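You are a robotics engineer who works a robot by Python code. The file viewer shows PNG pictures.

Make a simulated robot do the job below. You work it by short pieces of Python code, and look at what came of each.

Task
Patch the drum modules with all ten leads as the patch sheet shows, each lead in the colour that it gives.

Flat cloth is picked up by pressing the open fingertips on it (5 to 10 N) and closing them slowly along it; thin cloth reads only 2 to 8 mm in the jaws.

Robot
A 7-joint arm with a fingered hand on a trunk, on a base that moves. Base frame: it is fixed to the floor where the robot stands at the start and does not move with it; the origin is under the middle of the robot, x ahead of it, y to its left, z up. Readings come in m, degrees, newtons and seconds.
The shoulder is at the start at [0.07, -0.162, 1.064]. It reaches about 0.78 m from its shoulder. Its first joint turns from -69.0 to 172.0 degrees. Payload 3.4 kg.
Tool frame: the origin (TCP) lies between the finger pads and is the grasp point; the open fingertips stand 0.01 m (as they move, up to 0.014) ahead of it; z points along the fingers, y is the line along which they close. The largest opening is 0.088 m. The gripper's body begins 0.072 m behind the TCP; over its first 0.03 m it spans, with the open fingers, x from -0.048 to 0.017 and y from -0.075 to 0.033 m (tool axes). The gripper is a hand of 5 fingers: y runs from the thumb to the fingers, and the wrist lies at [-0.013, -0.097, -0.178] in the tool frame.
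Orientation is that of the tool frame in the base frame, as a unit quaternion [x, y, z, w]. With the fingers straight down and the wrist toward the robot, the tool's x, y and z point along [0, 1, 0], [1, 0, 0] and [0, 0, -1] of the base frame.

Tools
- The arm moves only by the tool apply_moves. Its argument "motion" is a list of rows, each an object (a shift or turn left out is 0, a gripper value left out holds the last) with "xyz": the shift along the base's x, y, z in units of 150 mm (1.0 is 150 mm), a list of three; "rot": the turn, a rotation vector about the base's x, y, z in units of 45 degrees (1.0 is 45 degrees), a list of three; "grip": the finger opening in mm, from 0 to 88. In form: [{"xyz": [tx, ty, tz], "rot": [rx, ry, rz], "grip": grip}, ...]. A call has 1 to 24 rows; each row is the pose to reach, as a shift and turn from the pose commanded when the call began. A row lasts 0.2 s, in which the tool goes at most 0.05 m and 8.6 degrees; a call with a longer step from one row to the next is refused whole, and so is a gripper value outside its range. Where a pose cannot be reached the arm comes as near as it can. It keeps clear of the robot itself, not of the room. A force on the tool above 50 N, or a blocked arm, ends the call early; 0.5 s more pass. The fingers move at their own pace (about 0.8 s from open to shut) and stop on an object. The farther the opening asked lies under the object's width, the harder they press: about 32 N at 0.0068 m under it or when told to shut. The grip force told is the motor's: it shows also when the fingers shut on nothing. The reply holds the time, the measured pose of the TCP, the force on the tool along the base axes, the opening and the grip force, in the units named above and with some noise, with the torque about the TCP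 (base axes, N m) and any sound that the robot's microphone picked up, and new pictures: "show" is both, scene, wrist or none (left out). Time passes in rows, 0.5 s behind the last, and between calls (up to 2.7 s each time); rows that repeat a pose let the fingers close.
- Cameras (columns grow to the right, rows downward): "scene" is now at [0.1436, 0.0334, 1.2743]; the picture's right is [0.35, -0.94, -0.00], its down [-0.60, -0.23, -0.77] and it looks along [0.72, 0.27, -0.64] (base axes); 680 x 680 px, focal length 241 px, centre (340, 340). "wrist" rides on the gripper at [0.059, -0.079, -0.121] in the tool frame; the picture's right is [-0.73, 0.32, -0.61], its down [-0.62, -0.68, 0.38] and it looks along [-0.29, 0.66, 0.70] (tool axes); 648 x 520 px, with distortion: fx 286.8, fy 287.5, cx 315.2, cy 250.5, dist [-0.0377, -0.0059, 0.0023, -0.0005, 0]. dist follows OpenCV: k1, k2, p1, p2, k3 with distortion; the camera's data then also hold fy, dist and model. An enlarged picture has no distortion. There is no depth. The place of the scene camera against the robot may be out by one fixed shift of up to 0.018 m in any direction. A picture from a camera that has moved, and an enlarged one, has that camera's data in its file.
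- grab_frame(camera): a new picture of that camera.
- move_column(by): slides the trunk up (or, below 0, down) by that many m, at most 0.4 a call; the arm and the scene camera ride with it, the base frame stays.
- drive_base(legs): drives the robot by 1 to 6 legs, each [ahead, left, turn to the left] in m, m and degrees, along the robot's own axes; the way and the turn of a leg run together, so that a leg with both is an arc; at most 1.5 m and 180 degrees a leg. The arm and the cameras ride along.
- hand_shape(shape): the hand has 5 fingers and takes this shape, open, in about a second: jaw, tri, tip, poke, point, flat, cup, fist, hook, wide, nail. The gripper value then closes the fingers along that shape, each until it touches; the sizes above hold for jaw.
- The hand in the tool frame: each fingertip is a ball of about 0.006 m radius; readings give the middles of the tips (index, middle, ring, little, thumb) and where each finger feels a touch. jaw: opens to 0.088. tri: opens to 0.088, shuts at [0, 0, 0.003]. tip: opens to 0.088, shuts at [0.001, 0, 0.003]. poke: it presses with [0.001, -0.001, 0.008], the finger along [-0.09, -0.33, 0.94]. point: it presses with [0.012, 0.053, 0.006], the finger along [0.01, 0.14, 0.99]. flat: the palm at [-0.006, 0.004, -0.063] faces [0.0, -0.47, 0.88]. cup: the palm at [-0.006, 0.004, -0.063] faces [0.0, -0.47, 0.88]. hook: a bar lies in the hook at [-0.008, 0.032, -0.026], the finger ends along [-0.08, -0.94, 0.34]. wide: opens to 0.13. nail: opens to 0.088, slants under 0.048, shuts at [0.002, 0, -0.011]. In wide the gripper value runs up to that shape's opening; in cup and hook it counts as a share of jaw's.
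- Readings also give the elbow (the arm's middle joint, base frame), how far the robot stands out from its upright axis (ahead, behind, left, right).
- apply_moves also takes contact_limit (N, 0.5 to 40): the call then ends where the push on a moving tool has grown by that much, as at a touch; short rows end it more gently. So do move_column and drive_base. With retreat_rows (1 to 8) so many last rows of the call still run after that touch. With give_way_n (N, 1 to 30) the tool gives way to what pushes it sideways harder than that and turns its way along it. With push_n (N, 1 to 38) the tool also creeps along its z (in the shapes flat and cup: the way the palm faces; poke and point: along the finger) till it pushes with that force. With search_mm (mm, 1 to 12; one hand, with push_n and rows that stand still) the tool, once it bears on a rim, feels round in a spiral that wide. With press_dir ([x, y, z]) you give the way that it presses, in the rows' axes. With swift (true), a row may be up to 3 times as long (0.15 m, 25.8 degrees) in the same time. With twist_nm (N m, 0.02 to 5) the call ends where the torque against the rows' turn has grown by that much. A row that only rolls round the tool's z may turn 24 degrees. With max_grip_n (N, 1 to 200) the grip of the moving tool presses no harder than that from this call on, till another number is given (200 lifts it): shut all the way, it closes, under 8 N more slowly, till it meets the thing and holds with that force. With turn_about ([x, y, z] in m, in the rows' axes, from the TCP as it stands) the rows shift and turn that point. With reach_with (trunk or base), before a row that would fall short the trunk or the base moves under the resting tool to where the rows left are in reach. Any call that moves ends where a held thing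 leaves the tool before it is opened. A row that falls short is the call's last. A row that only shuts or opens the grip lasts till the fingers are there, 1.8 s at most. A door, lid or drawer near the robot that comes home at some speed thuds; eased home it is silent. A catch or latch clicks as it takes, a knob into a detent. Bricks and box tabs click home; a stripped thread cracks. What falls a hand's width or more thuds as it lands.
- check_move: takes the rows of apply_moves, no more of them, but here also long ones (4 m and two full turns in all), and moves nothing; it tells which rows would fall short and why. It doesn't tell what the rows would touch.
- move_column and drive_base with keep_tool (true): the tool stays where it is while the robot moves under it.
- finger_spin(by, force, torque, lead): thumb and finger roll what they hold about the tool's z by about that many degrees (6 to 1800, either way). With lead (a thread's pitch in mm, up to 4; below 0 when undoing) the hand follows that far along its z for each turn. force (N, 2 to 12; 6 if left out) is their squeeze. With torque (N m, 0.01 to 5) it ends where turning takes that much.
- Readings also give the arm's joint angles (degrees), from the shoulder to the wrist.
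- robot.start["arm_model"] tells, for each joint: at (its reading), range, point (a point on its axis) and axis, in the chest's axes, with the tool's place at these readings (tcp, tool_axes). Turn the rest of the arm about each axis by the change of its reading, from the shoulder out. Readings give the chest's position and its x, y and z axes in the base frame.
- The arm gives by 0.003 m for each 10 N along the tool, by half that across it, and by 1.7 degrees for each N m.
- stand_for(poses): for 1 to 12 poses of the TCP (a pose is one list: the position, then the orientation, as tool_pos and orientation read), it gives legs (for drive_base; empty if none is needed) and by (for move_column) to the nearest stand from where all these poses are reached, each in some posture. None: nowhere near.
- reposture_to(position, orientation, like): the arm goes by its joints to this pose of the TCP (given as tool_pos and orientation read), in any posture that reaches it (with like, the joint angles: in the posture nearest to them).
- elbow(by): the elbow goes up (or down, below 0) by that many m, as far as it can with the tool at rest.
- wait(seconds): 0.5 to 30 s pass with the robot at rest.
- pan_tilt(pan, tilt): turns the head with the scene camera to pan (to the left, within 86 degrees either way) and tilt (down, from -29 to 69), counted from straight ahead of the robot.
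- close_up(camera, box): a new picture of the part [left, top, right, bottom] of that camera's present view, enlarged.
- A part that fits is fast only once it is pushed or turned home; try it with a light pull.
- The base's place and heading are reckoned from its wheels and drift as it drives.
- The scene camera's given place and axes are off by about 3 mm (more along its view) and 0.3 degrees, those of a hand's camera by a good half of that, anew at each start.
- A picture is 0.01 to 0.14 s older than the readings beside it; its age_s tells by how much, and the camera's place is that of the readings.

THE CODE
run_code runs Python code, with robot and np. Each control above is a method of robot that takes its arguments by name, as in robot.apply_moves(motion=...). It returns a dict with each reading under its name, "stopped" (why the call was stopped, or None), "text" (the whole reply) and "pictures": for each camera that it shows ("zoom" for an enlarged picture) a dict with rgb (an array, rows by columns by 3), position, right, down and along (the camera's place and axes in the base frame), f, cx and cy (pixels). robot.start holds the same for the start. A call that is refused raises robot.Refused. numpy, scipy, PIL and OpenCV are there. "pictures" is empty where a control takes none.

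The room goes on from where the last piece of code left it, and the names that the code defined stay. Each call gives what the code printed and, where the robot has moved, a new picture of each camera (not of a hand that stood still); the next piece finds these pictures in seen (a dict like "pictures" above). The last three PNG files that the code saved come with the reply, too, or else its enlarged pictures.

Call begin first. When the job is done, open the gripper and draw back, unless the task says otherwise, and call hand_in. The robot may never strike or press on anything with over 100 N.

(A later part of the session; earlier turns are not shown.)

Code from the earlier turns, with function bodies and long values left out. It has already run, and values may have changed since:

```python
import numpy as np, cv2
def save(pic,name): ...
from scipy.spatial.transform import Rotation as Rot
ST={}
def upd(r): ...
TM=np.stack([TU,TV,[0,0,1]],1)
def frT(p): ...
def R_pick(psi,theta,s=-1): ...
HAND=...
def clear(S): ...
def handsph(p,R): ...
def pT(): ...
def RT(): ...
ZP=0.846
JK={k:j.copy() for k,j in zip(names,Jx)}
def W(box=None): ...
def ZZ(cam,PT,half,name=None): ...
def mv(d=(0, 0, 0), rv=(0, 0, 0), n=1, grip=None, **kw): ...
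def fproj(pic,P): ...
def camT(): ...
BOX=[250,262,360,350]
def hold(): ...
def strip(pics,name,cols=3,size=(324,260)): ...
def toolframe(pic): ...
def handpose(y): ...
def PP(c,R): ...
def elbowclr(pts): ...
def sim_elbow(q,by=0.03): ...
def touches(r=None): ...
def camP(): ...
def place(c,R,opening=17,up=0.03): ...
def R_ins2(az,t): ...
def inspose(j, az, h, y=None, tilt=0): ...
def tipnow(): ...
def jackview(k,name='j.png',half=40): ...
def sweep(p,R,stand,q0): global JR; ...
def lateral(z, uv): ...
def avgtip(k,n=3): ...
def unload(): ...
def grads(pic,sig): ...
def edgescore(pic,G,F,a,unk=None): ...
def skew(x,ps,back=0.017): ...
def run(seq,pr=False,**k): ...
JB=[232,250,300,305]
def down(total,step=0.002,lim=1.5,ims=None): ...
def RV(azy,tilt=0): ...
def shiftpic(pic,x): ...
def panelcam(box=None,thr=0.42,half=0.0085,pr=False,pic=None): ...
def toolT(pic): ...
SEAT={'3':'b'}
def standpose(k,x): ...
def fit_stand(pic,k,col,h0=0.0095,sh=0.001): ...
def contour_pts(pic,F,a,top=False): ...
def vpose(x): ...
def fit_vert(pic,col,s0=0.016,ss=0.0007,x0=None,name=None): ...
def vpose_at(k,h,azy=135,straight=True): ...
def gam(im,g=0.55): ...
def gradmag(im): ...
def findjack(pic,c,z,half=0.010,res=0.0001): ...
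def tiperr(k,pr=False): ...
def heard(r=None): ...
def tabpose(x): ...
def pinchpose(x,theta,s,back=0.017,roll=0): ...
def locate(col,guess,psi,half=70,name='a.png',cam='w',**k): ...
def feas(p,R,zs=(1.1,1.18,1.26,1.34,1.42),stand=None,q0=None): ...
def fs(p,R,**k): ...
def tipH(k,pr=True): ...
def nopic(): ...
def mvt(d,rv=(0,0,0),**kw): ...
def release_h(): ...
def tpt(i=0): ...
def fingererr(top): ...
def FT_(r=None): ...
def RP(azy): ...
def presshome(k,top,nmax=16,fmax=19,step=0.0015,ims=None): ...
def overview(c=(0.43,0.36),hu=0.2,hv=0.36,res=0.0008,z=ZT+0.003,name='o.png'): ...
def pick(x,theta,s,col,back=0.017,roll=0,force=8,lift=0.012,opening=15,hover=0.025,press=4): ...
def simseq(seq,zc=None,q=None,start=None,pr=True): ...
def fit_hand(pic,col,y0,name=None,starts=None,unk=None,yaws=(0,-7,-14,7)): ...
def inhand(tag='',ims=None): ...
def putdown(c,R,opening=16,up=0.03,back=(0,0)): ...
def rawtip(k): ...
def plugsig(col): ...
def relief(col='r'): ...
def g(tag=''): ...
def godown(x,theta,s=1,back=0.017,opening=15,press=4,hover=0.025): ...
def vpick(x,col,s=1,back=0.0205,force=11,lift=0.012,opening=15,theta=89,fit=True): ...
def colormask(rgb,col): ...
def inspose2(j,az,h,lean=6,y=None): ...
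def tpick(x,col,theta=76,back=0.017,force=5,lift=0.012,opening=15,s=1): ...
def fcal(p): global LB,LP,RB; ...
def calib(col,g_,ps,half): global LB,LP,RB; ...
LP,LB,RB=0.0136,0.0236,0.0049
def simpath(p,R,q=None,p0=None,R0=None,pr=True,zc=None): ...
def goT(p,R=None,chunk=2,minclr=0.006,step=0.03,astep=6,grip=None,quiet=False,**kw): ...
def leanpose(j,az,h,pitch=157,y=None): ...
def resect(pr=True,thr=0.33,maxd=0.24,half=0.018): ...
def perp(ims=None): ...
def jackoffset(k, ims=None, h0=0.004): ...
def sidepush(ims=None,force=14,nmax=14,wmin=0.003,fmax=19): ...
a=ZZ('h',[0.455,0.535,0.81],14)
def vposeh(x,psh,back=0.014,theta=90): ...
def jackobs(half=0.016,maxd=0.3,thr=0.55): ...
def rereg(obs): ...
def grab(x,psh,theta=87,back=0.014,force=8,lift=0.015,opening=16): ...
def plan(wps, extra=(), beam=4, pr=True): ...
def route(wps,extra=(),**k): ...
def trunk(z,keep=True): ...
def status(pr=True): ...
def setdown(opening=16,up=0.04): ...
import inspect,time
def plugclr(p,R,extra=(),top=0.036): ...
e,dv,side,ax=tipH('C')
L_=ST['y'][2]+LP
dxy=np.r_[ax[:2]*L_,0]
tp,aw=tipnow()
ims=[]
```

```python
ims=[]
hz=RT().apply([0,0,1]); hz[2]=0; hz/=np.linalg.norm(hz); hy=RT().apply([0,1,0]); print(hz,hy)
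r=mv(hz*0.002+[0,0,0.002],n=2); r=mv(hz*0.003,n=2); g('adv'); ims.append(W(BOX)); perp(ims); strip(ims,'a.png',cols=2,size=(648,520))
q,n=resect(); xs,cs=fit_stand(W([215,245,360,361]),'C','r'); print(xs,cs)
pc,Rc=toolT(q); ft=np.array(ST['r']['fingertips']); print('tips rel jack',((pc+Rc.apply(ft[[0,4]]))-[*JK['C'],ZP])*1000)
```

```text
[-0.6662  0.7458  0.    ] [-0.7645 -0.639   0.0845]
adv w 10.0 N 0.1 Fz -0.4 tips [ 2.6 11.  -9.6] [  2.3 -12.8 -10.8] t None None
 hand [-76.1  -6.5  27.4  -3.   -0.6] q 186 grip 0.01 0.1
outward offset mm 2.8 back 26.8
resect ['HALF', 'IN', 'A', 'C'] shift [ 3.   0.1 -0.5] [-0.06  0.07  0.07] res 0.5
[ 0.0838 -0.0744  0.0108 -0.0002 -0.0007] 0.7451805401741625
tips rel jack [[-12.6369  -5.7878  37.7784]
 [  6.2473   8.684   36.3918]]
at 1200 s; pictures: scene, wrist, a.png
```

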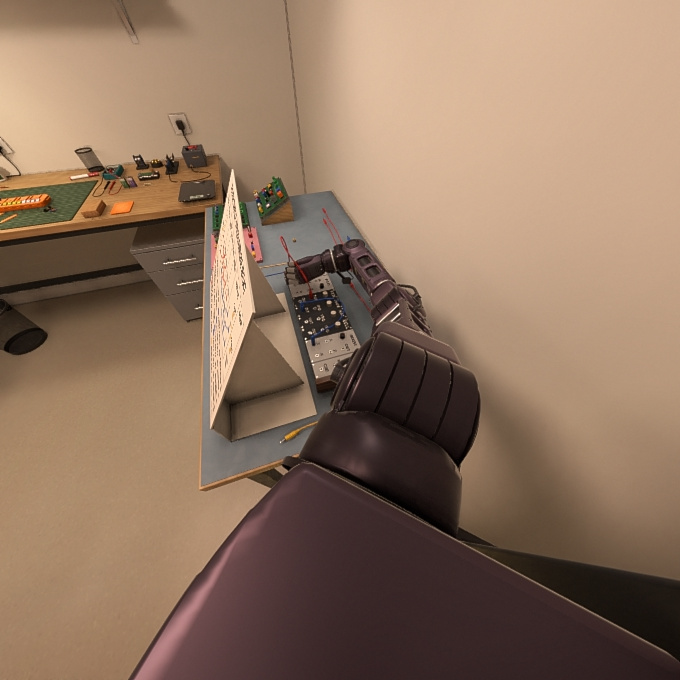

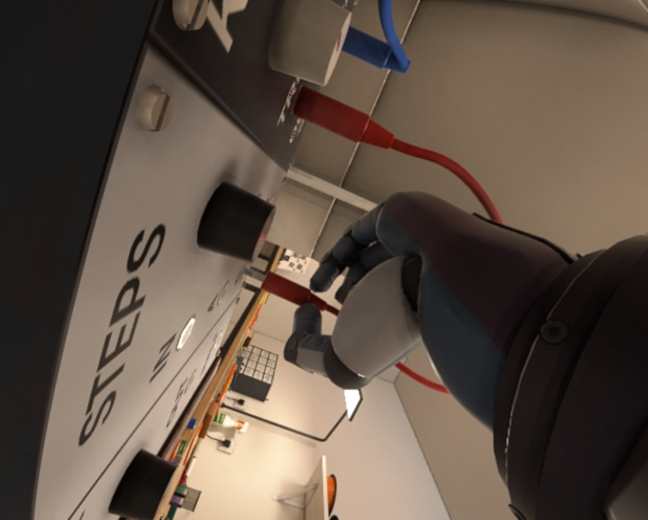

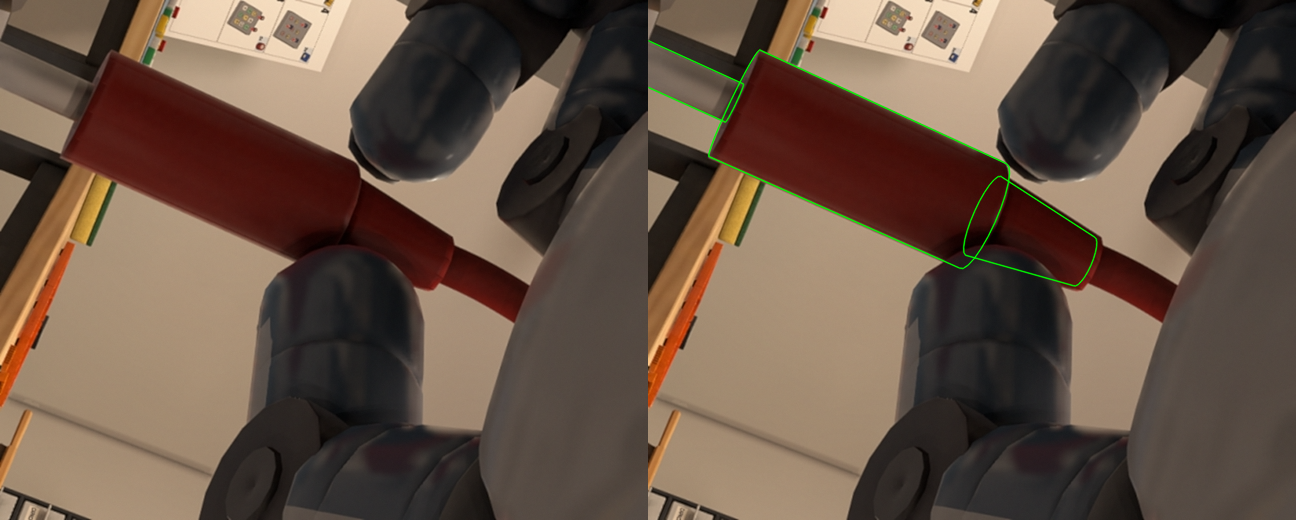

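```python
ims=[]
r=mv(hz*0.0005+[0,0,0.0004],n=2)
r=mv(grip=0,n=6,max_grip_n=5); g('shut'); ims.append(W(BOX)); perp(ims)
r=mv([0.0030,-0.0028,0],n=3); g('right'); ims.append(W(BOX)); perp(ims); strip(ims,'a.png',cols=2,size=(486,390))
xs,cs=fit_stand(W([215,245,360,361]),'C','r'); print(xs,cs)
```

```text
shut w 4.0 N 4.9 Fz 1.1 tips [  3.    6.3 -10.2] [  3.2  -9.7 -11.6] t [  3.1   2.5 -11.2] [  4.3  -3.7 -11.1]
 hand [-71.8  -5.9  27.9   0.1  -0.6] q 182 grip 0.004 4.9
outward offset mm -0.6 back 26.8
right w 4.1 N 5.0 Fz 0.0 tips [  3.    6.3 -10.2] [  3.2  -9.7 -11.6] t [  2.7   2.7 -11.4] [  4.4  -4.7 -10.4]
 hand [-69.9  -8.8  28.1  -0.3  -0.3] q 173 grip 0.0041 5.0
outward offset mm -0.6 back 26.9
[ 0.0673  0.031   0.0112 -0.0003 -0.0003] 0.7613763975824859
at 1204 s; pictures: scene, wrist, a.png
```

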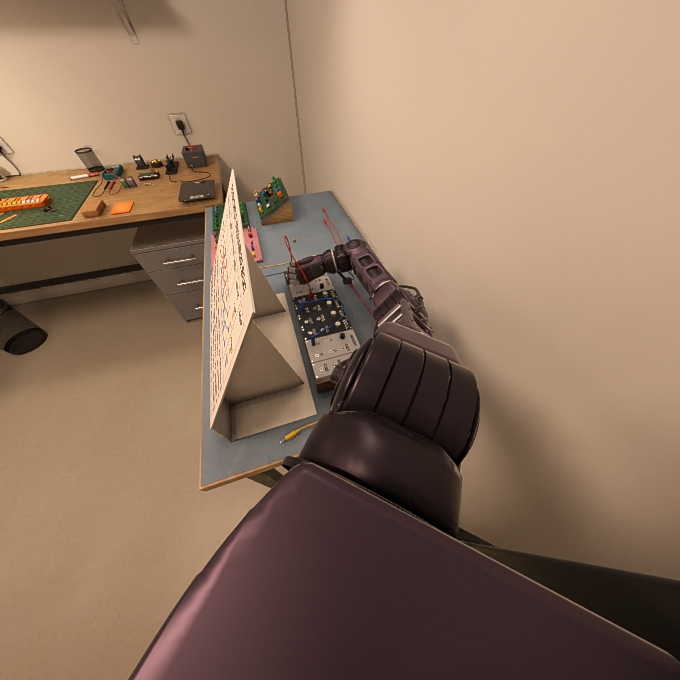

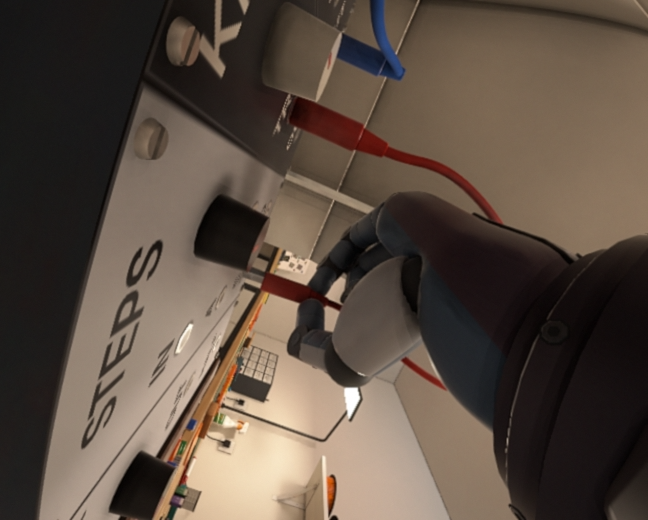

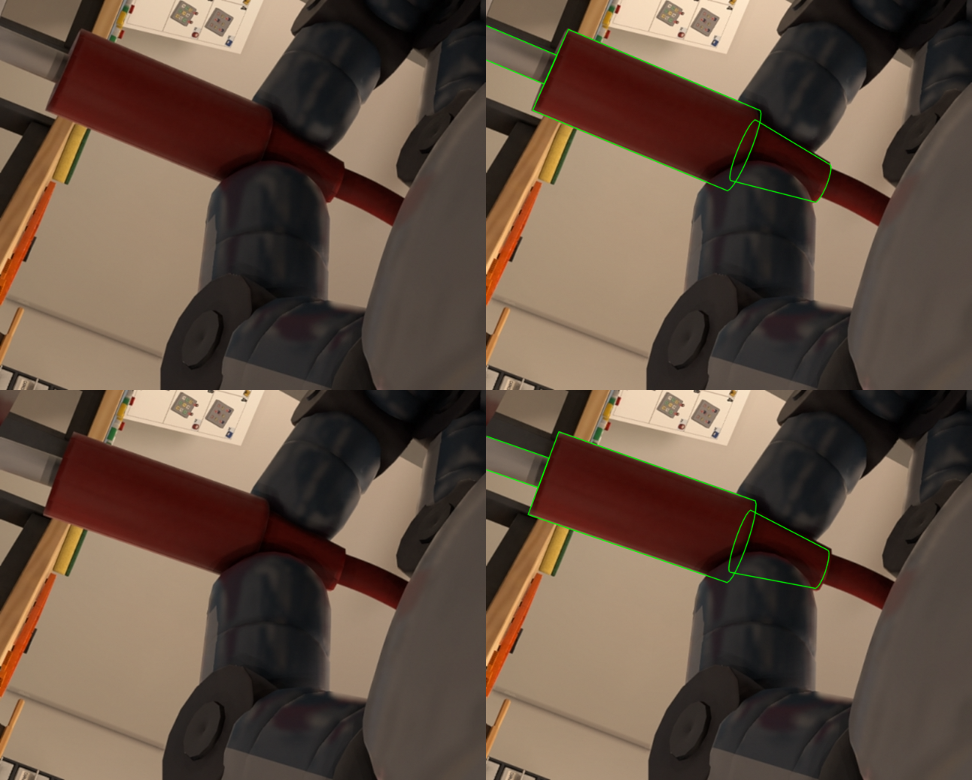

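```python
ims=[]
r=mv([0.0011,0.0012,0],n=2); g('c')
ok=sidepush(force=6.5,wmin=0.0005); ims.append(W(BOX)); ims.append(W([200,200,400,360])); print(ok); unload(); strip(ims,'a.png',cols=2,size=(486,390))
```

```text
c w 4.1 N 4.6 Fz 0.9 tips [  3.    6.3 -10.2] [  3.2  -9.7 -11.6] t [  3.1   2.5 -11.3] [  2.4  -4.3 -11.1]
firm w 3.0 N 6.7 Fz 0.0 tips [  3.    6.3 -10.2] [  3.2  -9.7 -11.6] t [  3.2   3.  -10.8] [ 3.6 -4.3 -9.7]
0 [ 0.2 -0.7  2. ] 0.003 6.4 [] | 1 [0.1 0.6 3.6] 0.003 6.3 [] | 2 [-0.4  0.2  1.7] 0.003 6.9 [] | 3 [-0.6 -0.3  2.4] 0.003 7.0 [] | 4 [ 0.  -1.6  4.3] 0.0033 6.8 [] | 5 [ 0.4 -0.4  5.9] 0.0033 7.1 [] | 6 [-1.3  0.7  7.3] 0.0034 6.8 [] | 7 [-0.5  0.3  8.7] 0.0034 6.6 [] | 8 [-1.  -0.1  6. ] 0.0036 6.3 ['heard: snap'] | 
True
unloaded [0.4, 1.1, 0.7]
at 1215 s; pictures: scene, wrist, a.png
```

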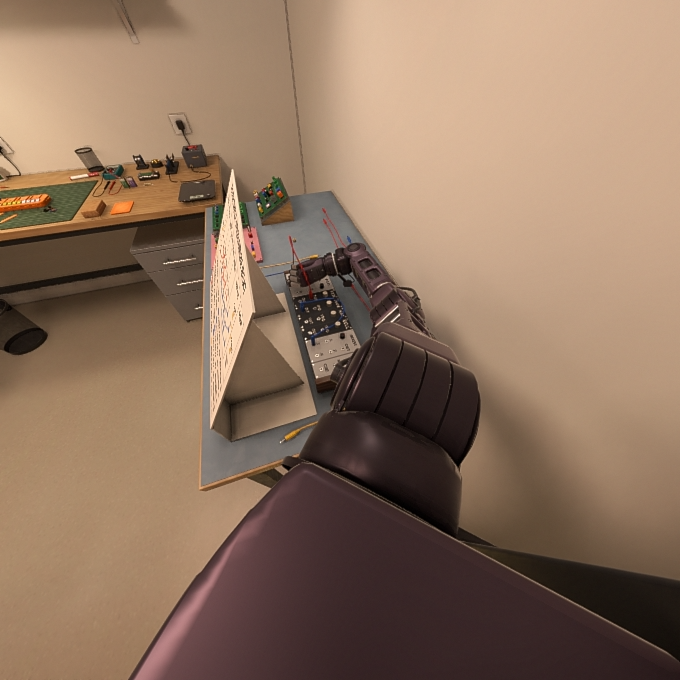

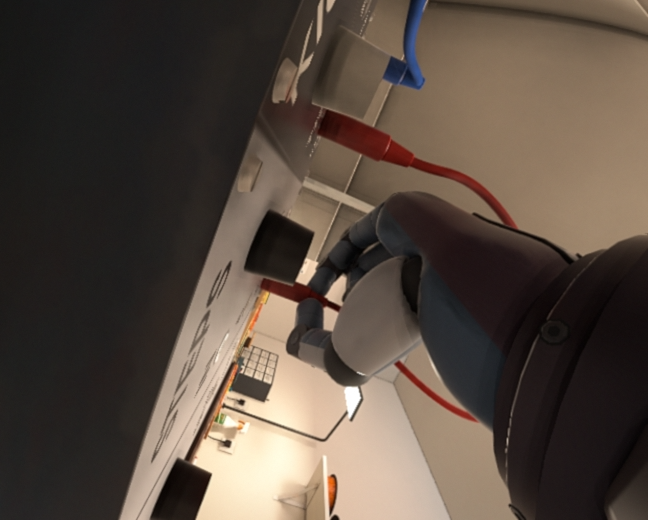

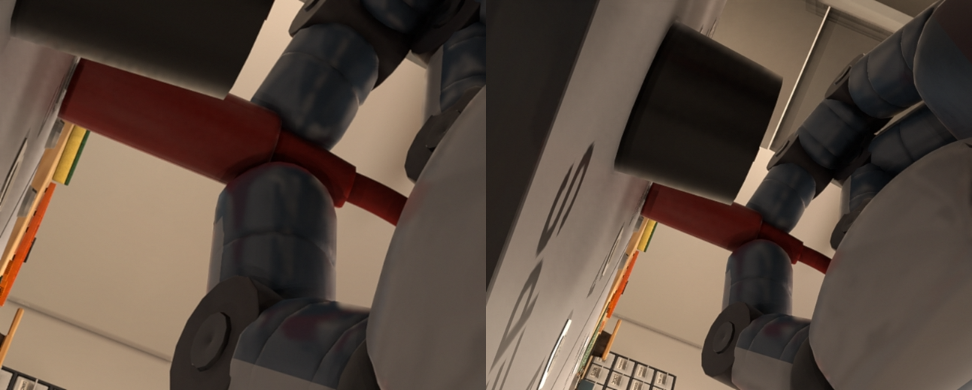

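```python
SEAT['C']='r'; ims=[]
r=mv(grip=20,n=2,max_grip_n=5); ims.append(W())
r=mv(-hz*0.014+[0.002,0,0.006],n=3,contact_limit=3); print(r['stopped'],FT_()); 
r=mv([0.02,-0.004,0.018],n=3,contact_limit=3); print(r['stopped'],FT_()); ims.append(W())
r=mv([0.03,0.0,0.025],n=3,contact_limit=3); print(r['stopped'],FT_()); ims.append(W()); status()
ims.append(ZZ('h',[0.33,0.43,0.88],70)); strip(ims,'a.png',cols=2,size=(486,390))
```

```text
None [-0.9657  0.3968 -0.1   ]
None [ 1.0246  0.2003 -0.2   ]
None [ 0.2383  0.3784 -0.1   ]
TCP [0.334 0.452 0.922] zc 1.15 J [ -10.   61.   34.   54.  130.  -80. -161.] arm {} hand {}
at 1221 s; pictures: scene, wrist, a.png
```

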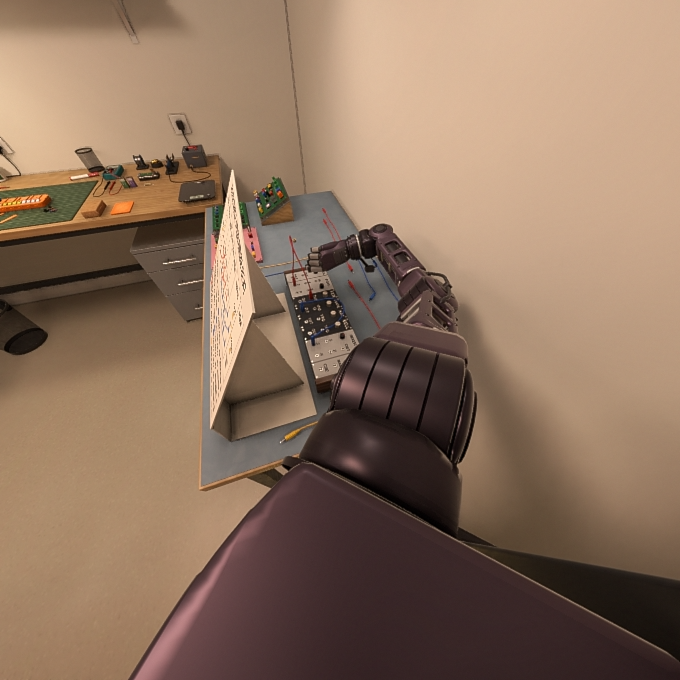

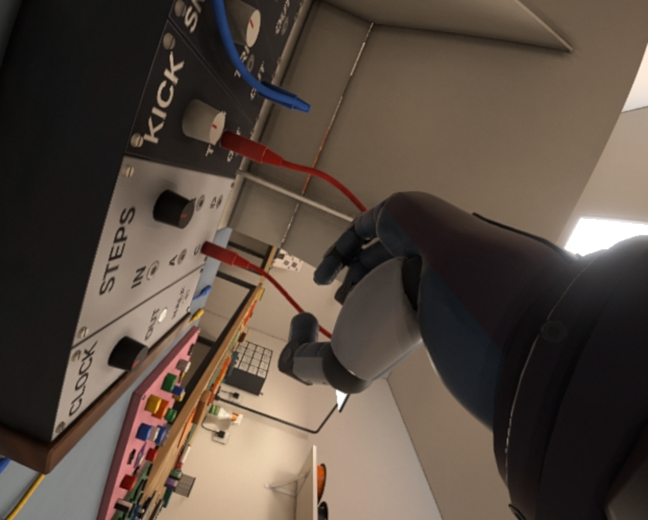

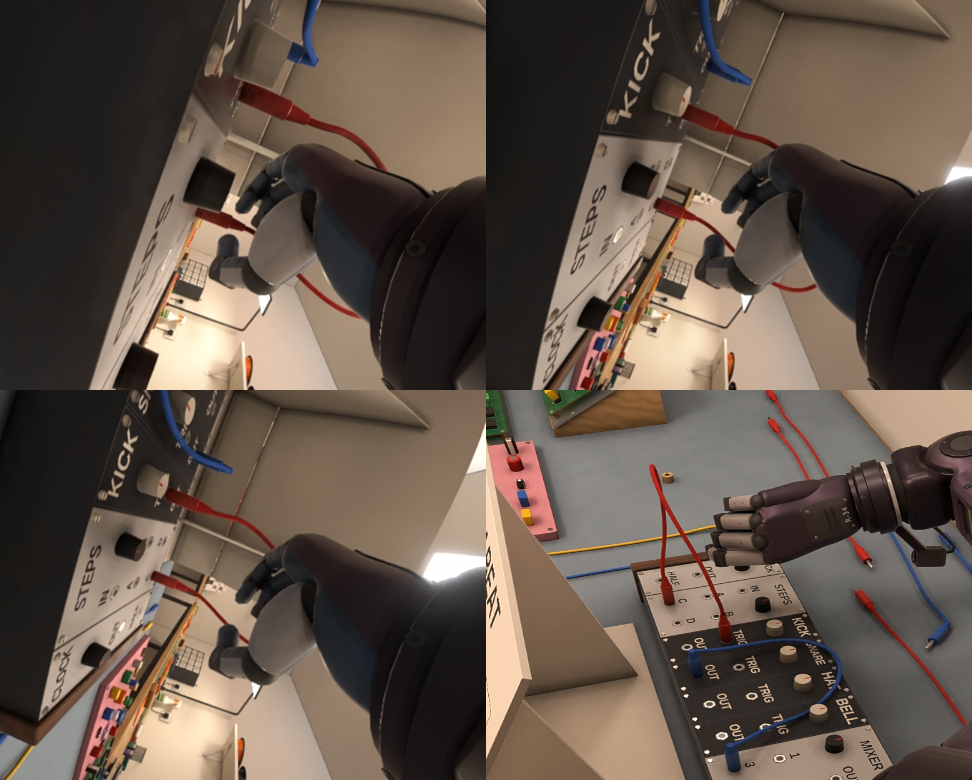

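```python
y0=np.array([-70,-3.6,0.019,-0.003,-0.0015])
rem=['COUT','IN','A','B','D','KO','ST','HT','HO','BT','BO','1','2','4','MO','MAIN']
for k in rem:
    print(k)
    for az in (110,120,130,140):
        p,R=inspose(JK[k],az,-0.005,y=y0)
        o=plugclr(p,R,extra=[j for j in rem if j!=k],top=0.055)
        print('   ',az,{j:round(v*1000) for j,v in o.items() if v<0.006},'case',clear(handsph(p,R))['case'],fs(p,R,zs=(1.1,1.18,1.26)))
print(HAND.round(3))
```

```text
COUT
    110 {'C': -6, 'IN': -5, 'A': -1} case 0.021    16    10   -- 
    120 {'C': 0, 'IN': 2, 'A': -1, 'B': 4} case 0.021    12   -11   -- 
    130 {'IN': 1, 'A': 2, 'B': 6} case 0.021   --    --    -- 
    140 {'IN': -2, 'A': -3} case 0.021   --    --    -- 
IN
    110 {'B': -8} case 0.021    11    13    -8
    120 {'B': 0} case 0.021    12     3   -- 
    130 {} case 0.021     1   --    -- 
    140 {} case 0.021   --    --    -- 
A
    110 {'KT': 5, 'IN': -6, 'B': 4, 'D': -6} case 0.021    12    16    -3
    120 {'KT': 3, 'IN': -3, 'B': 4, 'D': 2} case 0.021    15     7   -- 
    130 {'KT': 4, 'IN': -5} case 0.021     6    -7   -- 
    140 {'IN': -6, 'B': 2} case 0.021   -11   --    -- 
B
    110 {'KT': 0, 'KO': -7} case 0.021     5    18     4
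    120 {'KT': 0, 'KO': 0} case 0.021    10    12    -5
    130 {'KT': 3} case 0.021     8     1   -- 
    140 {'KT': -2} case 0.021    -1   -13   -- 
D
    110 {'KT': -8, 'B': -4, 'KO': 0, 'ST': 1} case -0.009     8    16     7
    120 {'KT': 0, 'B': -2, 'KO': 0, 'ST': 2} case 0.005    11    15    -1
    130 {'KT': 1, 'B': -7, 'KO': 3} case 0.015    12     6   -16
    140 {'KT': 0, 'B': -7, 'KO': -2} case 0.021     4    -6   -- 
KO
    110 {'SO': -2, 'KT': -4, 'ST': -6, 'HT': 2} case -0.009     2    15    11
    120 {'SO': -2, 'KT': -2, 'ST': 0, 'HT': 4} case 0.005     4    17     4
    130 {'SO': 2, 'KT': -7, 'ST': -1} case 0.016     9    10    -4
    140 {'SO': -3, 'KT': -7, 'ST': -1} case 0.021     5     0   -16
ST
    110 {'HT': -2, 'HO': -6} case 0.021    -1    16    11
    120 {'HT': -2, 'HO': 0} case 0.021     1    15     4
    130 {'HT': 2} case 0.021     4     8    -3
    140 {'HT': -3} case 0.021    -0     1   -11
HT
    110 {'BT': -2, 'BO': -6} case 0.021     1    17    12
    120 {'BT': -2, 'BO': 0} case 0.021    -1    13     6
    130 {'BT': 2} case 0.021    -1     6     0
    140 {'BT': -3} case 0.021    -1     2    -7
HO
    110 {'HT': -4, 'BT': -6, 'BO': -2, '1': 1} case -0.008     1    14    14
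    120 {'HT': -2, 'BT': 0, 'BO': -2, '1': 1} case 0.006    -1    15     9
    130 {'HT': -7, 'BT': -1, 'BO': 2} case 0.016     0    10     3
    140 {'HT': -7, 'BT': -1, 'BO': -3} case 0.021     4     6    -3
BT
    110 {'3': -7, '1': 0, '2': 5, 'MO': -5} case 0.021     4    20    11
    120 {'3': 0, '1': 0, '2': 3, 'MO': -5} case 0.021     1    14     6
    130 {'1': 4, '2': 4, 'MO': 4} case 0.021     1     7     1
    140 {'1': -2} case 0.021    -2     1    -5
BO
    110 {'3': 0, 'BT': -5, '1': -8, '2': -4, '4': 5, 'MO': -22} case -0.008     4    16    14
    120 {'3': 0, 'BT': -2, '1': 0, '2': -6, '4': 3, 'MO': -11} case 0.006     2    17     9
    130 {'3': 4, 'BT': -7, '1': 2, '2': 4, '4': 4, 'MO': 4} case 0.017    -1    11     4
    140 {'3': -2, 'BT': -7, '1': 0} case 0.021    -1     6    -2
1
    110 {'2': 4, '4': -6, 'MO': -9} case 0.021     8    20    10
    120 {'2': 4, '4': 2, 'MO': -1, 'MAIN': 4} case 0.021     5    13     6
    130 {'MAIN': 6} case 0.021     3     6     1
    140 {'2': 2, 'MO': 2} case 0.021    -3    -0    -4
2
    110 {'MO': -6, 'MAIN': -1} case 0.021     9    22     8
    120 {'MO': -3, 'MAIN': -1} case 0.021    10    14     4
    130 {'MO': -5, 'MAIN': 2} case 0.021     3     7     1
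    140 {'MO': -6, 'MAIN': -3} case 0.021    -3     1    -4
4
    110 {'2': -4, 'MAIN': -7} case 0.007     5    18    10
    120 {'2': -2, 'MAIN': 0} case 0.007     9    19     7
    130 {'2': -7, 'MAIN': 0} case 0.017     5    11     3
    140 {'2': -7, 'MO': 1, 'MAIN': -1} case 0.021     2     4    -0
MO
    110 {'MAIN': -8} case 0.021    14    18     7
    120 {'MAIN': -2} case 0.021     8     9     2
    130 {'MAIN': 6} case 0.021     0     2    -2
    140 {} case 0.021    -7    -4    -8
MAIN
    110 {} case 0.021     4    18     5
    120 {} case 0.021    10    15     3
    130 {} case 0.021     4     8    -1
    140 {} case 0.021    -2    -1    -5
[[ 0.002  0.012 -0.01   0.006]
 [ 0.002  0.028 -0.018  0.007]
 [ 0.003  0.038 -0.034  0.009]
 [ 0.006  0.03  -0.058  0.009]
 [ 0.002 -0.013 -0.011  0.006]
 [ 0.002 -0.029 -0.017  0.007]
 [ 0.004 -0.028 -0.035  0.008]
 [ 0.005 -0.027 -0.052  0.013]
 [ 0.003 -0.025 -0.07   0.013]
 [-0.009  0.022 -0.02   0.007]
 [-0.008  0.002 -0.026  0.007]
 [-0.023  0.02  -0.025  0.007]
 [-0.022  0.    -0.033  0.007]
 [-0.037  0.013 -0.035  0.007]
 [-0.033 -0.002 -0.04   0.007]
 [-0.037  0.02  -0.065  0.012]
 [-0.035 -0.005 -0.08   0.014]
 [-0.015  0.022 -0.065  0.014]
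 [ 0.006  0.    -0.08   0.014]
 [-0.013 -0.043 -0.106  0.037]
 [-0.013 -0.07  -0.142  0.037]
 [-0.013 -0.097 -0.178  0.045]
 [ 0.062 -0.086 -0.128  0.019]]
at 1221 s; pictures: none, as the robot has not moved
```

```python
V=[]
route([PP([0.41,0.38,0.94],R_pick(-70,135,1))]); V.append(W()); V.append(ZZ('w',[0.34,0.30,0.86],130))
route([PP([0.42,0.33,0.93],R_pick(-110,105,1))]); V.append(W()); V.append(ZZ('w',[0.34,0.30,0.86],130))
strip(V,'a.png',cols=2,size=(648,520))
```

```text
no plan at waypoint 0 ["z 1.29 [   2.   47.   34.   42.  112.  -81. -172.] err 0.0259 {'wall': 0.056}", "[0.406 0.388 0.934] [ -18.   40.   54.   71.   91.  -77. -136.] err 0.0098 arm {'wall': 0.033} hand {}"]
Traceback (most recent call last):
  File "code224", line 2, in <module>
    route([PP([0.41,0.38,0.94],R_pick(-70,135,1))]); V.append(W()); V.append(ZZ('w',[0.34,0.30,0.86],130))
    ~~~~~^^^^^^^^^^^^^^^^^^^^^^^^^^^^^^^^^^^^^^^^^^
  File "code203", line 24, in route
    if seq is None: raise RuntimeError('no plan')
                    ^^^^^^^^^^^^^^^^^^^^^^^^^^^^^
RuntimeError: no plan
at 1221 s; pictures: none, as the robot has not moved
```

```python
V=[]
route([PP([0.385,0.40,0.925],R_pick(-60,145,1)),PP([0.40,0.36,0.93],R_pick(-72,132,1))]); V.append(W()); V.append(ZZ('w',[0.34,0.30,0.86],130))
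route([PP([0.415,0.31,0.92],R_pick(-100,105,1))]); V.append(W()); V.append(ZZ('w',[0.34,0.30,0.86],130))
strip(V,'a.png',cols=2,size=(648,520))
```

```text
no plan at waypoint 1 ["z 1.29 [ -13.   47.   41.   55.  107.  -76. -159.] err 0.0000 {'wall': 0.021}"]
Traceback (most recent call last):
  File "code225", line 2, in <module>
    route([PP([0.385,0.40,0.925],R_pick(-60,145,1)),PP([0.40,0.36,0.93],R_pick(-72,132,1))]); V.append(W()); V.append(ZZ('w',[0.34,0.30,0.86],130))
    ~~~~~^^^^^^^^^^^^^^^^^^^^^^^^^^^^^^^^^^^^^^^^^^^^^^^^^^^^^^^^^^^^^^^^^^^^^^^^^^^^^^^^^^^
  File "code203", line 24, in route
    if seq is None: raise RuntimeError('no plan')
                    ^^^^^^^^^^^^^^^^^^^^^^^^^^^^^
RuntimeError: no plan
at 1221 s; pictures: none, as the robot has not moved
```

```python
V=[]
route([PP([0.385,0.40,0.925],R_pick(-60,145,1))]); V.append(W()); V.append(ZZ('w',[0.34,0.30,0.86],130))
for wp in (PP([0.395,0.35,0.92],R_pick(-72,130,1)),PP([0.39,0.33,0.92],R_pick(-75,125,1)),PP([0.39,0.35,0.92],R_pick(-65,130,1))):
    plan([wp,PP([0.415,0.30,0.915],R_pick(-100,105,1))])
```

```text
plan ['.'] margin 0.016 [ -27.   53.   57.   78.  109.  -77. -135.]
TCP [0.382 0.407 0.922] zc 1.15 J [ -26.   52.   58.   78.  108.  -79. -135.] arm {'wall': 0.018} hand {}
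no plan at waypoint 0 ["z 1.29 [ -13.   46.   43.   55.  106.  -77. -159.] err 0.0000 {'wall': 0.022}"]
no plan at waypoint 0 ["z 1.29 [ -13.   46.   43.   55.  106.  -77. -159.] err 0.0000 {'wall': 0.022}"]
no plan at waypoint 0 ["z 1.29 [ -13.   46.   43.   55.  106.  -77. -159.] err 0.0000 {'wall': 0.022}"]
at 1226 s; pictures: scene, wrist, 2165_zoom.png
```

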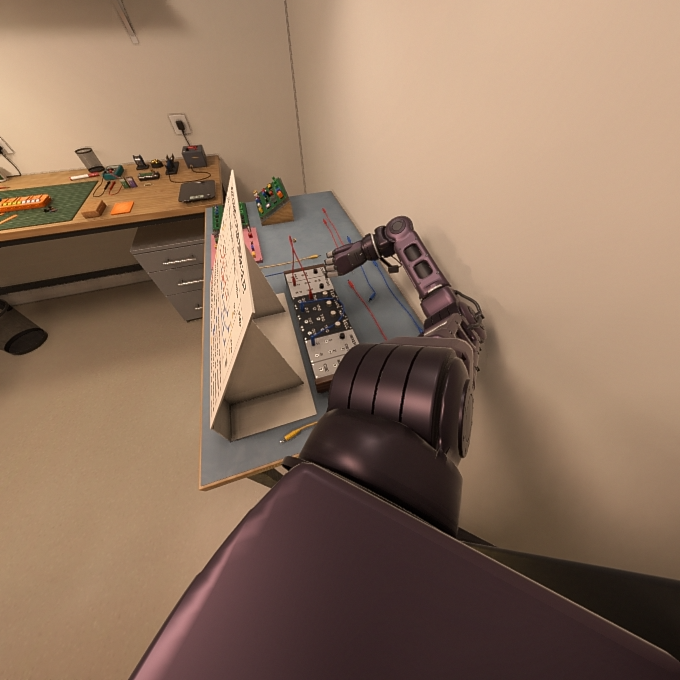

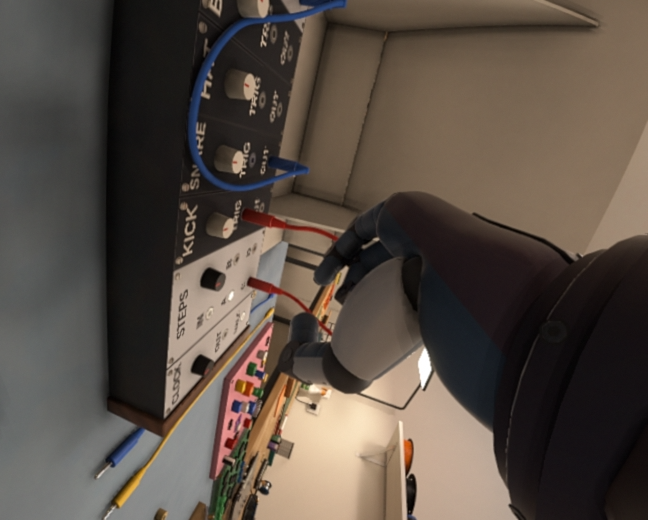

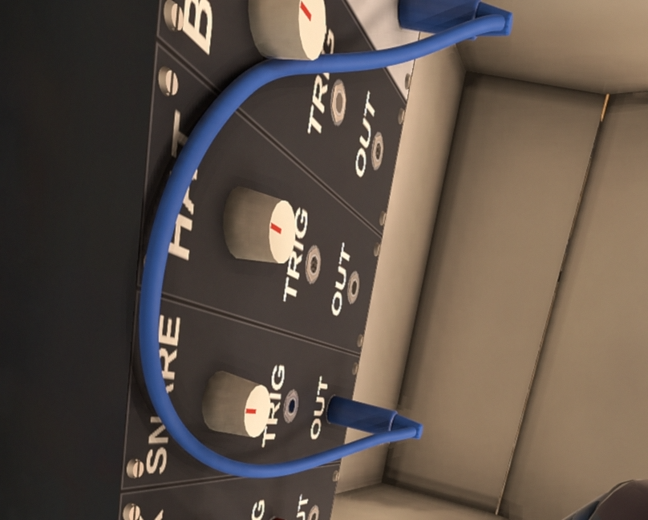

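```python
from scipy.spatial.transform import Slerp
def subdiv(a,b,n):
    s=Slerp([0,1],Rot.concatenate([a[1],b[1]])); return [(a[0]+(b[0]-a[0])*t,s(t)) for t in np.arange(1,n+1)/n]
def plan2(wps,extra=(),pr=True):
    t0=time.time(); best=None
    s=plan(wps,extra,pr=False) if True else None
    cands=[]
    if s is not None:
        simseq(s+list(extra),pr=None); cands.append((ST['marg'],s))
    if not cands or cands[0][0]<0.022:
        for du in (0,-0.025,-0.05):
            st=(pT(),RT()); w2=[]
            if du: st=(st[0]+[du,0,0],st[1]); w2.append(st)
            if du and st[0][2]<0.9: continue
            for w in wps:
                n=int(np.clip(np.ceil(max(np.linalg.norm(w[0]-st[0])/0.06,(w[1]*st[1].inv()).magnitude()/0.35)),1,3)); w2+=subdiv(st,w,n); st=w
            s=plan(w2,extra,beam=3,pr=False)
            if s is not None:
                simseq(s+list(extra),pr=None); cands.append((ST['marg']-0.002,s))
                if ST['marg']>=min(0.024,min(status(False)[0].values())-0.001): break
    if not cands: return None
    m,s=max(cands,key=lambda c:c[0])
    if pr: print('plan2',[(x[0],x[1]) if isinstance(x[0],str) else '.' for x in s],'margin',round(m,3),'t',round(time.time()-t0,1))
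    return s
def route(wps,extra=(),**k):
    seq=plan2(wps,extra)
    if seq is None: raise RuntimeError('no plan')
    run(seq,**k)
seq=plan2([PP([0.395,0.35,0.92],R_pick(-72,130,1)),PP([0.415,0.30,0.915],R_pick(-100,105,1))])
if seq: simseq(seq)
nopic()
```

```text
no plan at waypoint 0 ["z 1.29 [ -13.   46.   43.   55.  106.  -77. -159.] err 0.0000 {'wall': 0.022}"]
no plan at waypoint 0 ["z 1.29 [ -13.   46.   43.   55.  106.  -77. -159.] err 0.0000 {'wall': 0.022}"]
no plan at waypoint 2 ["z 1.29 [ -18.   40.   48.   71.   96.  -73. -141.] err 0.0000 {'wall': 0.022}"]
plan2 ['.', ('z', 1.29), '.', '.', ('z', 1.43), '.', '.'] margin 0.018 t 7.5
[0.332 0.407 0.922] [ -16.   48.   53.   85.   99.  -78. -127.] err 0.0000 arm {'wall': 0.02} hand {}
z 1.29 [  -9.   40.   43.   65.   97.  -74. -151.] err 0.0000 {'wall': 0.05}
[0.362 0.382 0.917] [ -13.   36.   52.   73.   87.  -78. -139.] err 0.0000 arm {'wall': 0.059} hand {}
[0.392 0.358 0.913] [ -19.   34.   55.   79.   85.  -78. -128.] err 0.0000 arm {'wall': 0.056} hand {}
z 1.43 [  -3.   35.   47.   37.   85.  -71. -161.] err 0.0000 {'wall': 0.059}
[0.404 0.331 0.909] [ -11.   30.   47.   54.   80.  -66. -132.] err 0.0000 arm {} hand {}
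[0.415 0.305 0.905] [ -16.   28.   47.   63.   73.  -64. -107.] err 0.0000 arm {} hand {}
at 1226 s; pictures: n.png
```

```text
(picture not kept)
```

```python
def tracer(pics,col,us,vr,zr,axis=0):
    D=[cv2.distanceTransform((colormask(p['rgb'],col)>0.5).astype('uint8'),cv2.DIST_L2,3) for p in pics]; out=[]
    for u in us:
        vv,zz=np.meshgrid(np.arange(*vr,0.0007),np.arange(*zr,0.0007)); P_=np.c_[np.full(vv.size,u),vv.ravel(),zz.ravel()]
        if axis==1: P_=P_[:,[1,0,2]]
        PB_=np.array(frT([0,0,0]))+P_@TM.T; sc_=np.ones(len(P_))
        for p,d in zip(pics,D):
            uv=fproj(p,PB_); ok=(uv[:,0]>0)&(uv[:,0]<d.shape[1]-1)&(uv[:,1]>0)&(uv[:,1]<d.shape[0]-1); uv=np.clip(uv,0,[d.shape[1]-1,d.shape[0]-1]).round().astype(int)
            sc_*=d[uv[:,1],uv[:,0]]*ok
        i=sc_.argmax(); out.append(np.r_[P_[i],sc_[i]])
    return np.array(out)
h1=ZZ('h',[0.33,0.29,0.86],45); w1=ZZ('w',[0.33,0.26,0.86],90)
print(tracer([h1,w1],'b',np.arange(0.29,0.37,0.01),(0.215,0.30),(0.846,0.89)).round(3))
strip([h1,w1],'a.png',cols=2,size=(600,520))
```

```text
[[  0.29    0.231   0.873 196.568]
 [  0.3     0.235   0.873 213.96 ]
 [  0.31    0.24    0.871 208.13 ]
 [  0.32    0.246   0.87  153.442]
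 [  0.33    0.251   0.867  79.909]
 [  0.34    0.27    0.846  23.538]
 [  0.35    0.274   0.846   7.296]
 [  0.36    0.215   0.846   0.   ]
 [  0.37    0.283   0.852  30.074]]
at 1226 s; pictures: a.png
```

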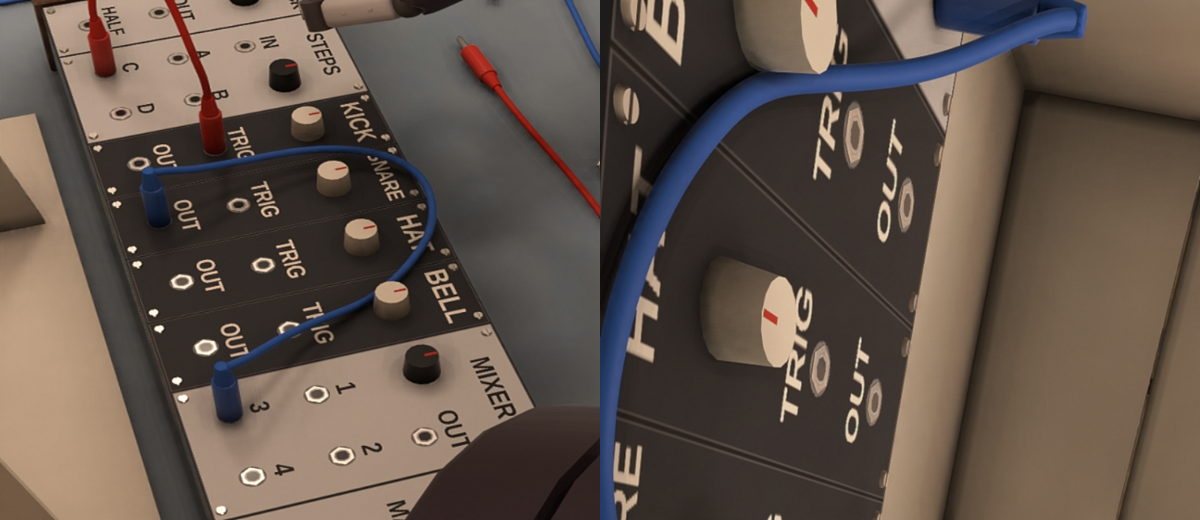

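```python
FPT=np.array([0.012,0.053,0.0])
def PF(c,az,pitch): 
    R=R_pick(az-180,pitch,1); return np.array(c)-R.apply(FPT),R
for az in (100,108,116):
  for pitch in (135,145):
    print(az,pitch,fs(*PF([0.308,0.248,0.855],az,pitch)),'|',fs(*PF([0.29,0.262,0.915],az,160)),'|',fs(*PF([0.262,0.26,0.91],az,160)))
seq=plan2([PF([0.32,0.27,0.93],108,143),PF([0.315,0.222,0.885],108,143)],extra=[PF([0.308,0.248,0.855],108,143),PF([0.29,0.262,0.915],108,160),PF([0.262,0.26,0.91],108,160)])
if seq: simseq(seq)
```

```text
100 135     2    10    17    24    12 |     7    19    26     8   -12 |     5    17    28     8   -12
100 145     5    16    24    17    -5 |     7    19    26     8   -12 |     5    17    28     8   -12
108 135    -0     7    13    18     7 |     2    17    20     5   -14 |     3    20    23     6   -14
108 145     4    11    17    12    -9 |     2    17    20     5   -14 |     3    20    23     6   -14
116 135    -3     3     8    15     0 |     1    12    14     2   -18 |    -0    15    18     3   -17
116 145     0     8    11     7   -16 |     1    12    14     2   -18 |    -0    15    18     3   -17
plan2 ['.', '.', '.', '.', ('z', 1.29), '.'] margin 0.017 t 6.8
[0.357 0.407 0.922] [ -22.   50.   55.   82.  105.  -77. -131.] err 0.0000 arm {'wall': 0.02} hand {}
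[0.362 0.35  0.931] [ -27.   39.   65.  102.   96.  -79. -117.] err 0.0000 arm {'wall': 0.019} hand {}
[0.368 0.293 0.94 ] [ -33.   29.   72.  119.   93.  -78. -107.] err 0.0000 arm {'wall': 0.021} hand {}
[0.366 0.269 0.917] [ -34.   23.   71.  122.   93.  -77. -110.] err 0.0000 arm {'wall': 0.024} hand {}
z 1.29 [ -29.   13.   60.  103.   88.  -72. -136.] err 0.0000 {'wall': 0.038}
[0.363 0.245 0.895] [ -30.    9.   59.  103.   88.  -71. -141.] err 0.0000 arm {} hand {}
at 1226 s; pictures: none, as the robot has not moved
```

```python
seq=[(pT()+[-0.045,-0.045,0.0],RT()),('z',1.27),PF([0.305,0.25,0.92],108,143)]
if not simseq(seq): raise RuntimeError
run(seq)
r=upd(robot.hand_shape(shape='point')); print((np.array(r['fingertips'])*1000).round(1)); status()
a=ZZ('h',[0.33,0.26,0.88],70); save(a,'a.png')
```

```text
[0.337 0.362 0.922] [ -25.   42.   59.   97.  100.  -77. -123.] err 0.0000 arm {'wall': 0.016} hand {}
z 1.27 [ -20.   35.   49.   82.   97.  -74. -143.] err 0.0000 {'wall': 0.032}
[0.353 0.273 0.93 ] [ -26.   14.   62.  110.   85.  -75. -128.] err 0.0000 arm {'wall': 0.046} hand {}
Traceback (most recent call last):
  File "code230", line 2, in <module>
    if not simseq(seq): raise RuntimeError
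                        ^^^^^^^^^^^^^^^^^^
RuntimeError
at 1226 s; pictures: none, as the robot has not moved
```

```python
seq=[(pT()+[-0.035,-0.015,0.0],RT()),(pT()+[-0.058,-0.06,0.0],RT()),('z',1.27),PF([0.305,0.25,0.92],108,143)]
if not simseq(seq): raise RuntimeError
run(seq)
r=upd(robot.hand_shape(shape='point')); print((np.array(r['fingertips'])*1000).round(1)); status()
a=ZZ('h',[0.33,0.26,0.88],70); save(a,'a.png')
```

```text
[0.347 0.392 0.922] [ -21.   47.   57.   88.  101.  -78. -127.] err 0.0000 arm {'wall': 0.018} hand {}
[0.324 0.347 0.922] [ -24.   39.   59.  103.   97.  -78. -120.] err 0.0000 arm {'wall': 0.029} hand {}
z 1.27 [ -20.   31.   50.   87.   94.  -74. -140.] err 0.0000 {'wall': 0.04}
[0.353 0.273 0.93 ] [ -24.   13.   64.  110.   83.  -78. -129.] err 0.0000 arm {'wall': 0.055} hand {}
TCP [0.355 0.271 0.929] zc 1.27 J [ -23.   12.   65.  110.   82.  -80. -129.] arm {} hand {}
[[ 11.8  54.7  -0.8]
 [ -8.4  -5.7 -45.7]
 [-21.2  -8.  -48.9]
 [-31.9  -8.4 -51.2]
 [ 15.4  28.6 -22.7]]
TCP [0.355 0.271 0.929] zc 1.27 J [ -23.   12.   65.  110.   82.  -80. -129.] arm {} hand {}
at 1245 s; pictures: scene, wrist, a.png
```

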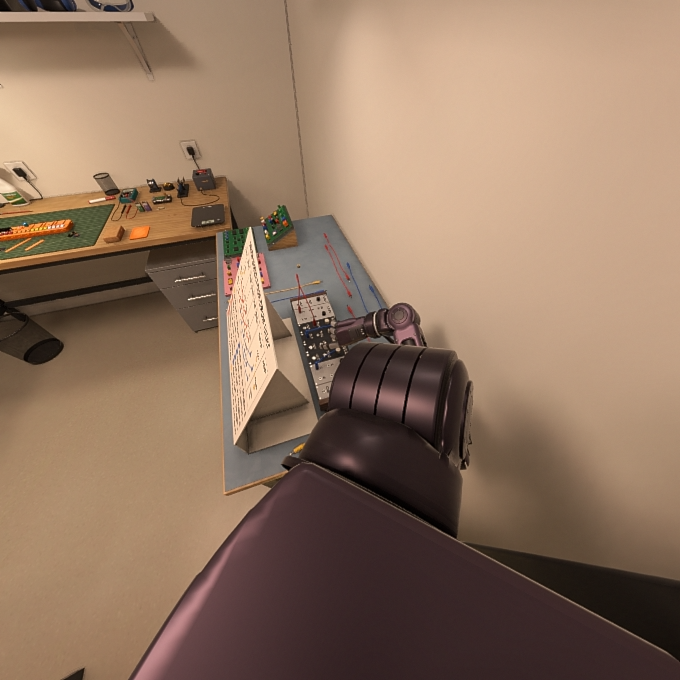

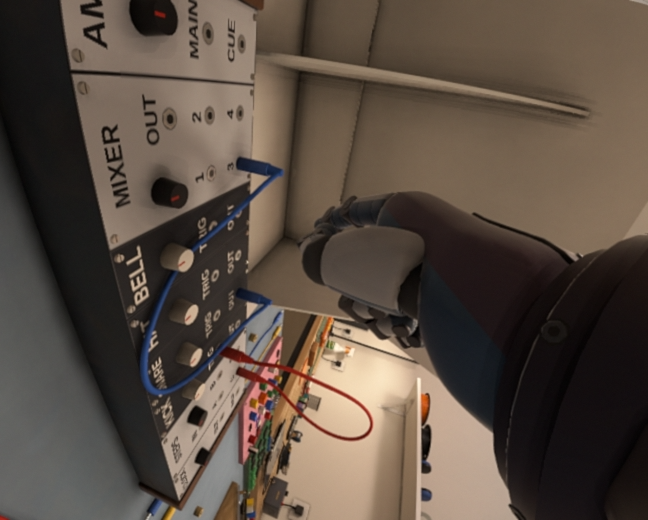

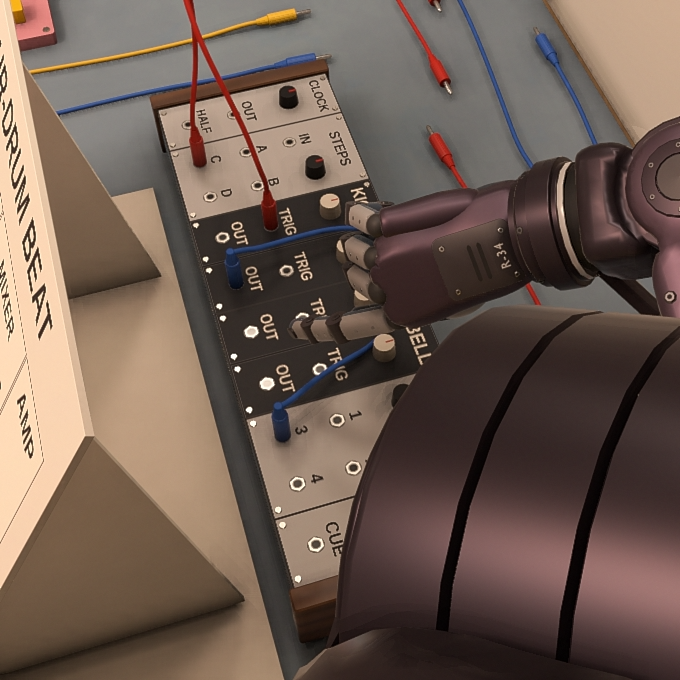

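```python
FPT=np.array([0.0118,0.0547,-0.0008]); ims=[]
def fgo(c,az,pitch,lim=1.5,n=3):
    p,R=PF(c,az,pitch); assert simseq([(p,R)],pr=False)
    pc,Rc=camT(); d=p-pc; rv=(R*Rc.inv()).as_rotvec(degrees=True)
    r=mv(d,rv,n=max(n,int(np.linalg.norm(d)/0.008)),contact_limit=lim); pc,Rc=camT()
    print((pc+Rc.apply(FPT)).round(4),FT_().round(1),r['stopped'],touches()); return r
run([PF([0.316,0.222,0.885],108,139)])
for c in ([0.315,0.224,0.866],[0.314,0.228,0.856],[0.307,0.249,0.855]):
    r=fgo(c,108,139); ims.append(W([130,110,390,320]))
    if r['stopped']: break
ims.append(ZZ('h',[0.32,0.25,0.87],40)); strip(ims,'a.png',cols=2,size=(486,390))
```

```text
TCP [0.363 0.249 0.895] zc 1.27 J [ -30.   12.   60.  107.   85.  -74. -131.] arm {} hand {}
[0.3139 0.2245 0.8639] [-0.3 -0.4 -0.3] None none
[0.3156 0.2275 0.8569] [ 0.   0.1 -0.7] None none
[0.3062 0.2502 0.8551] [-0.3 -0.1  0.8] None none
at 1250 s; pictures: scene, wrist, a.png
```

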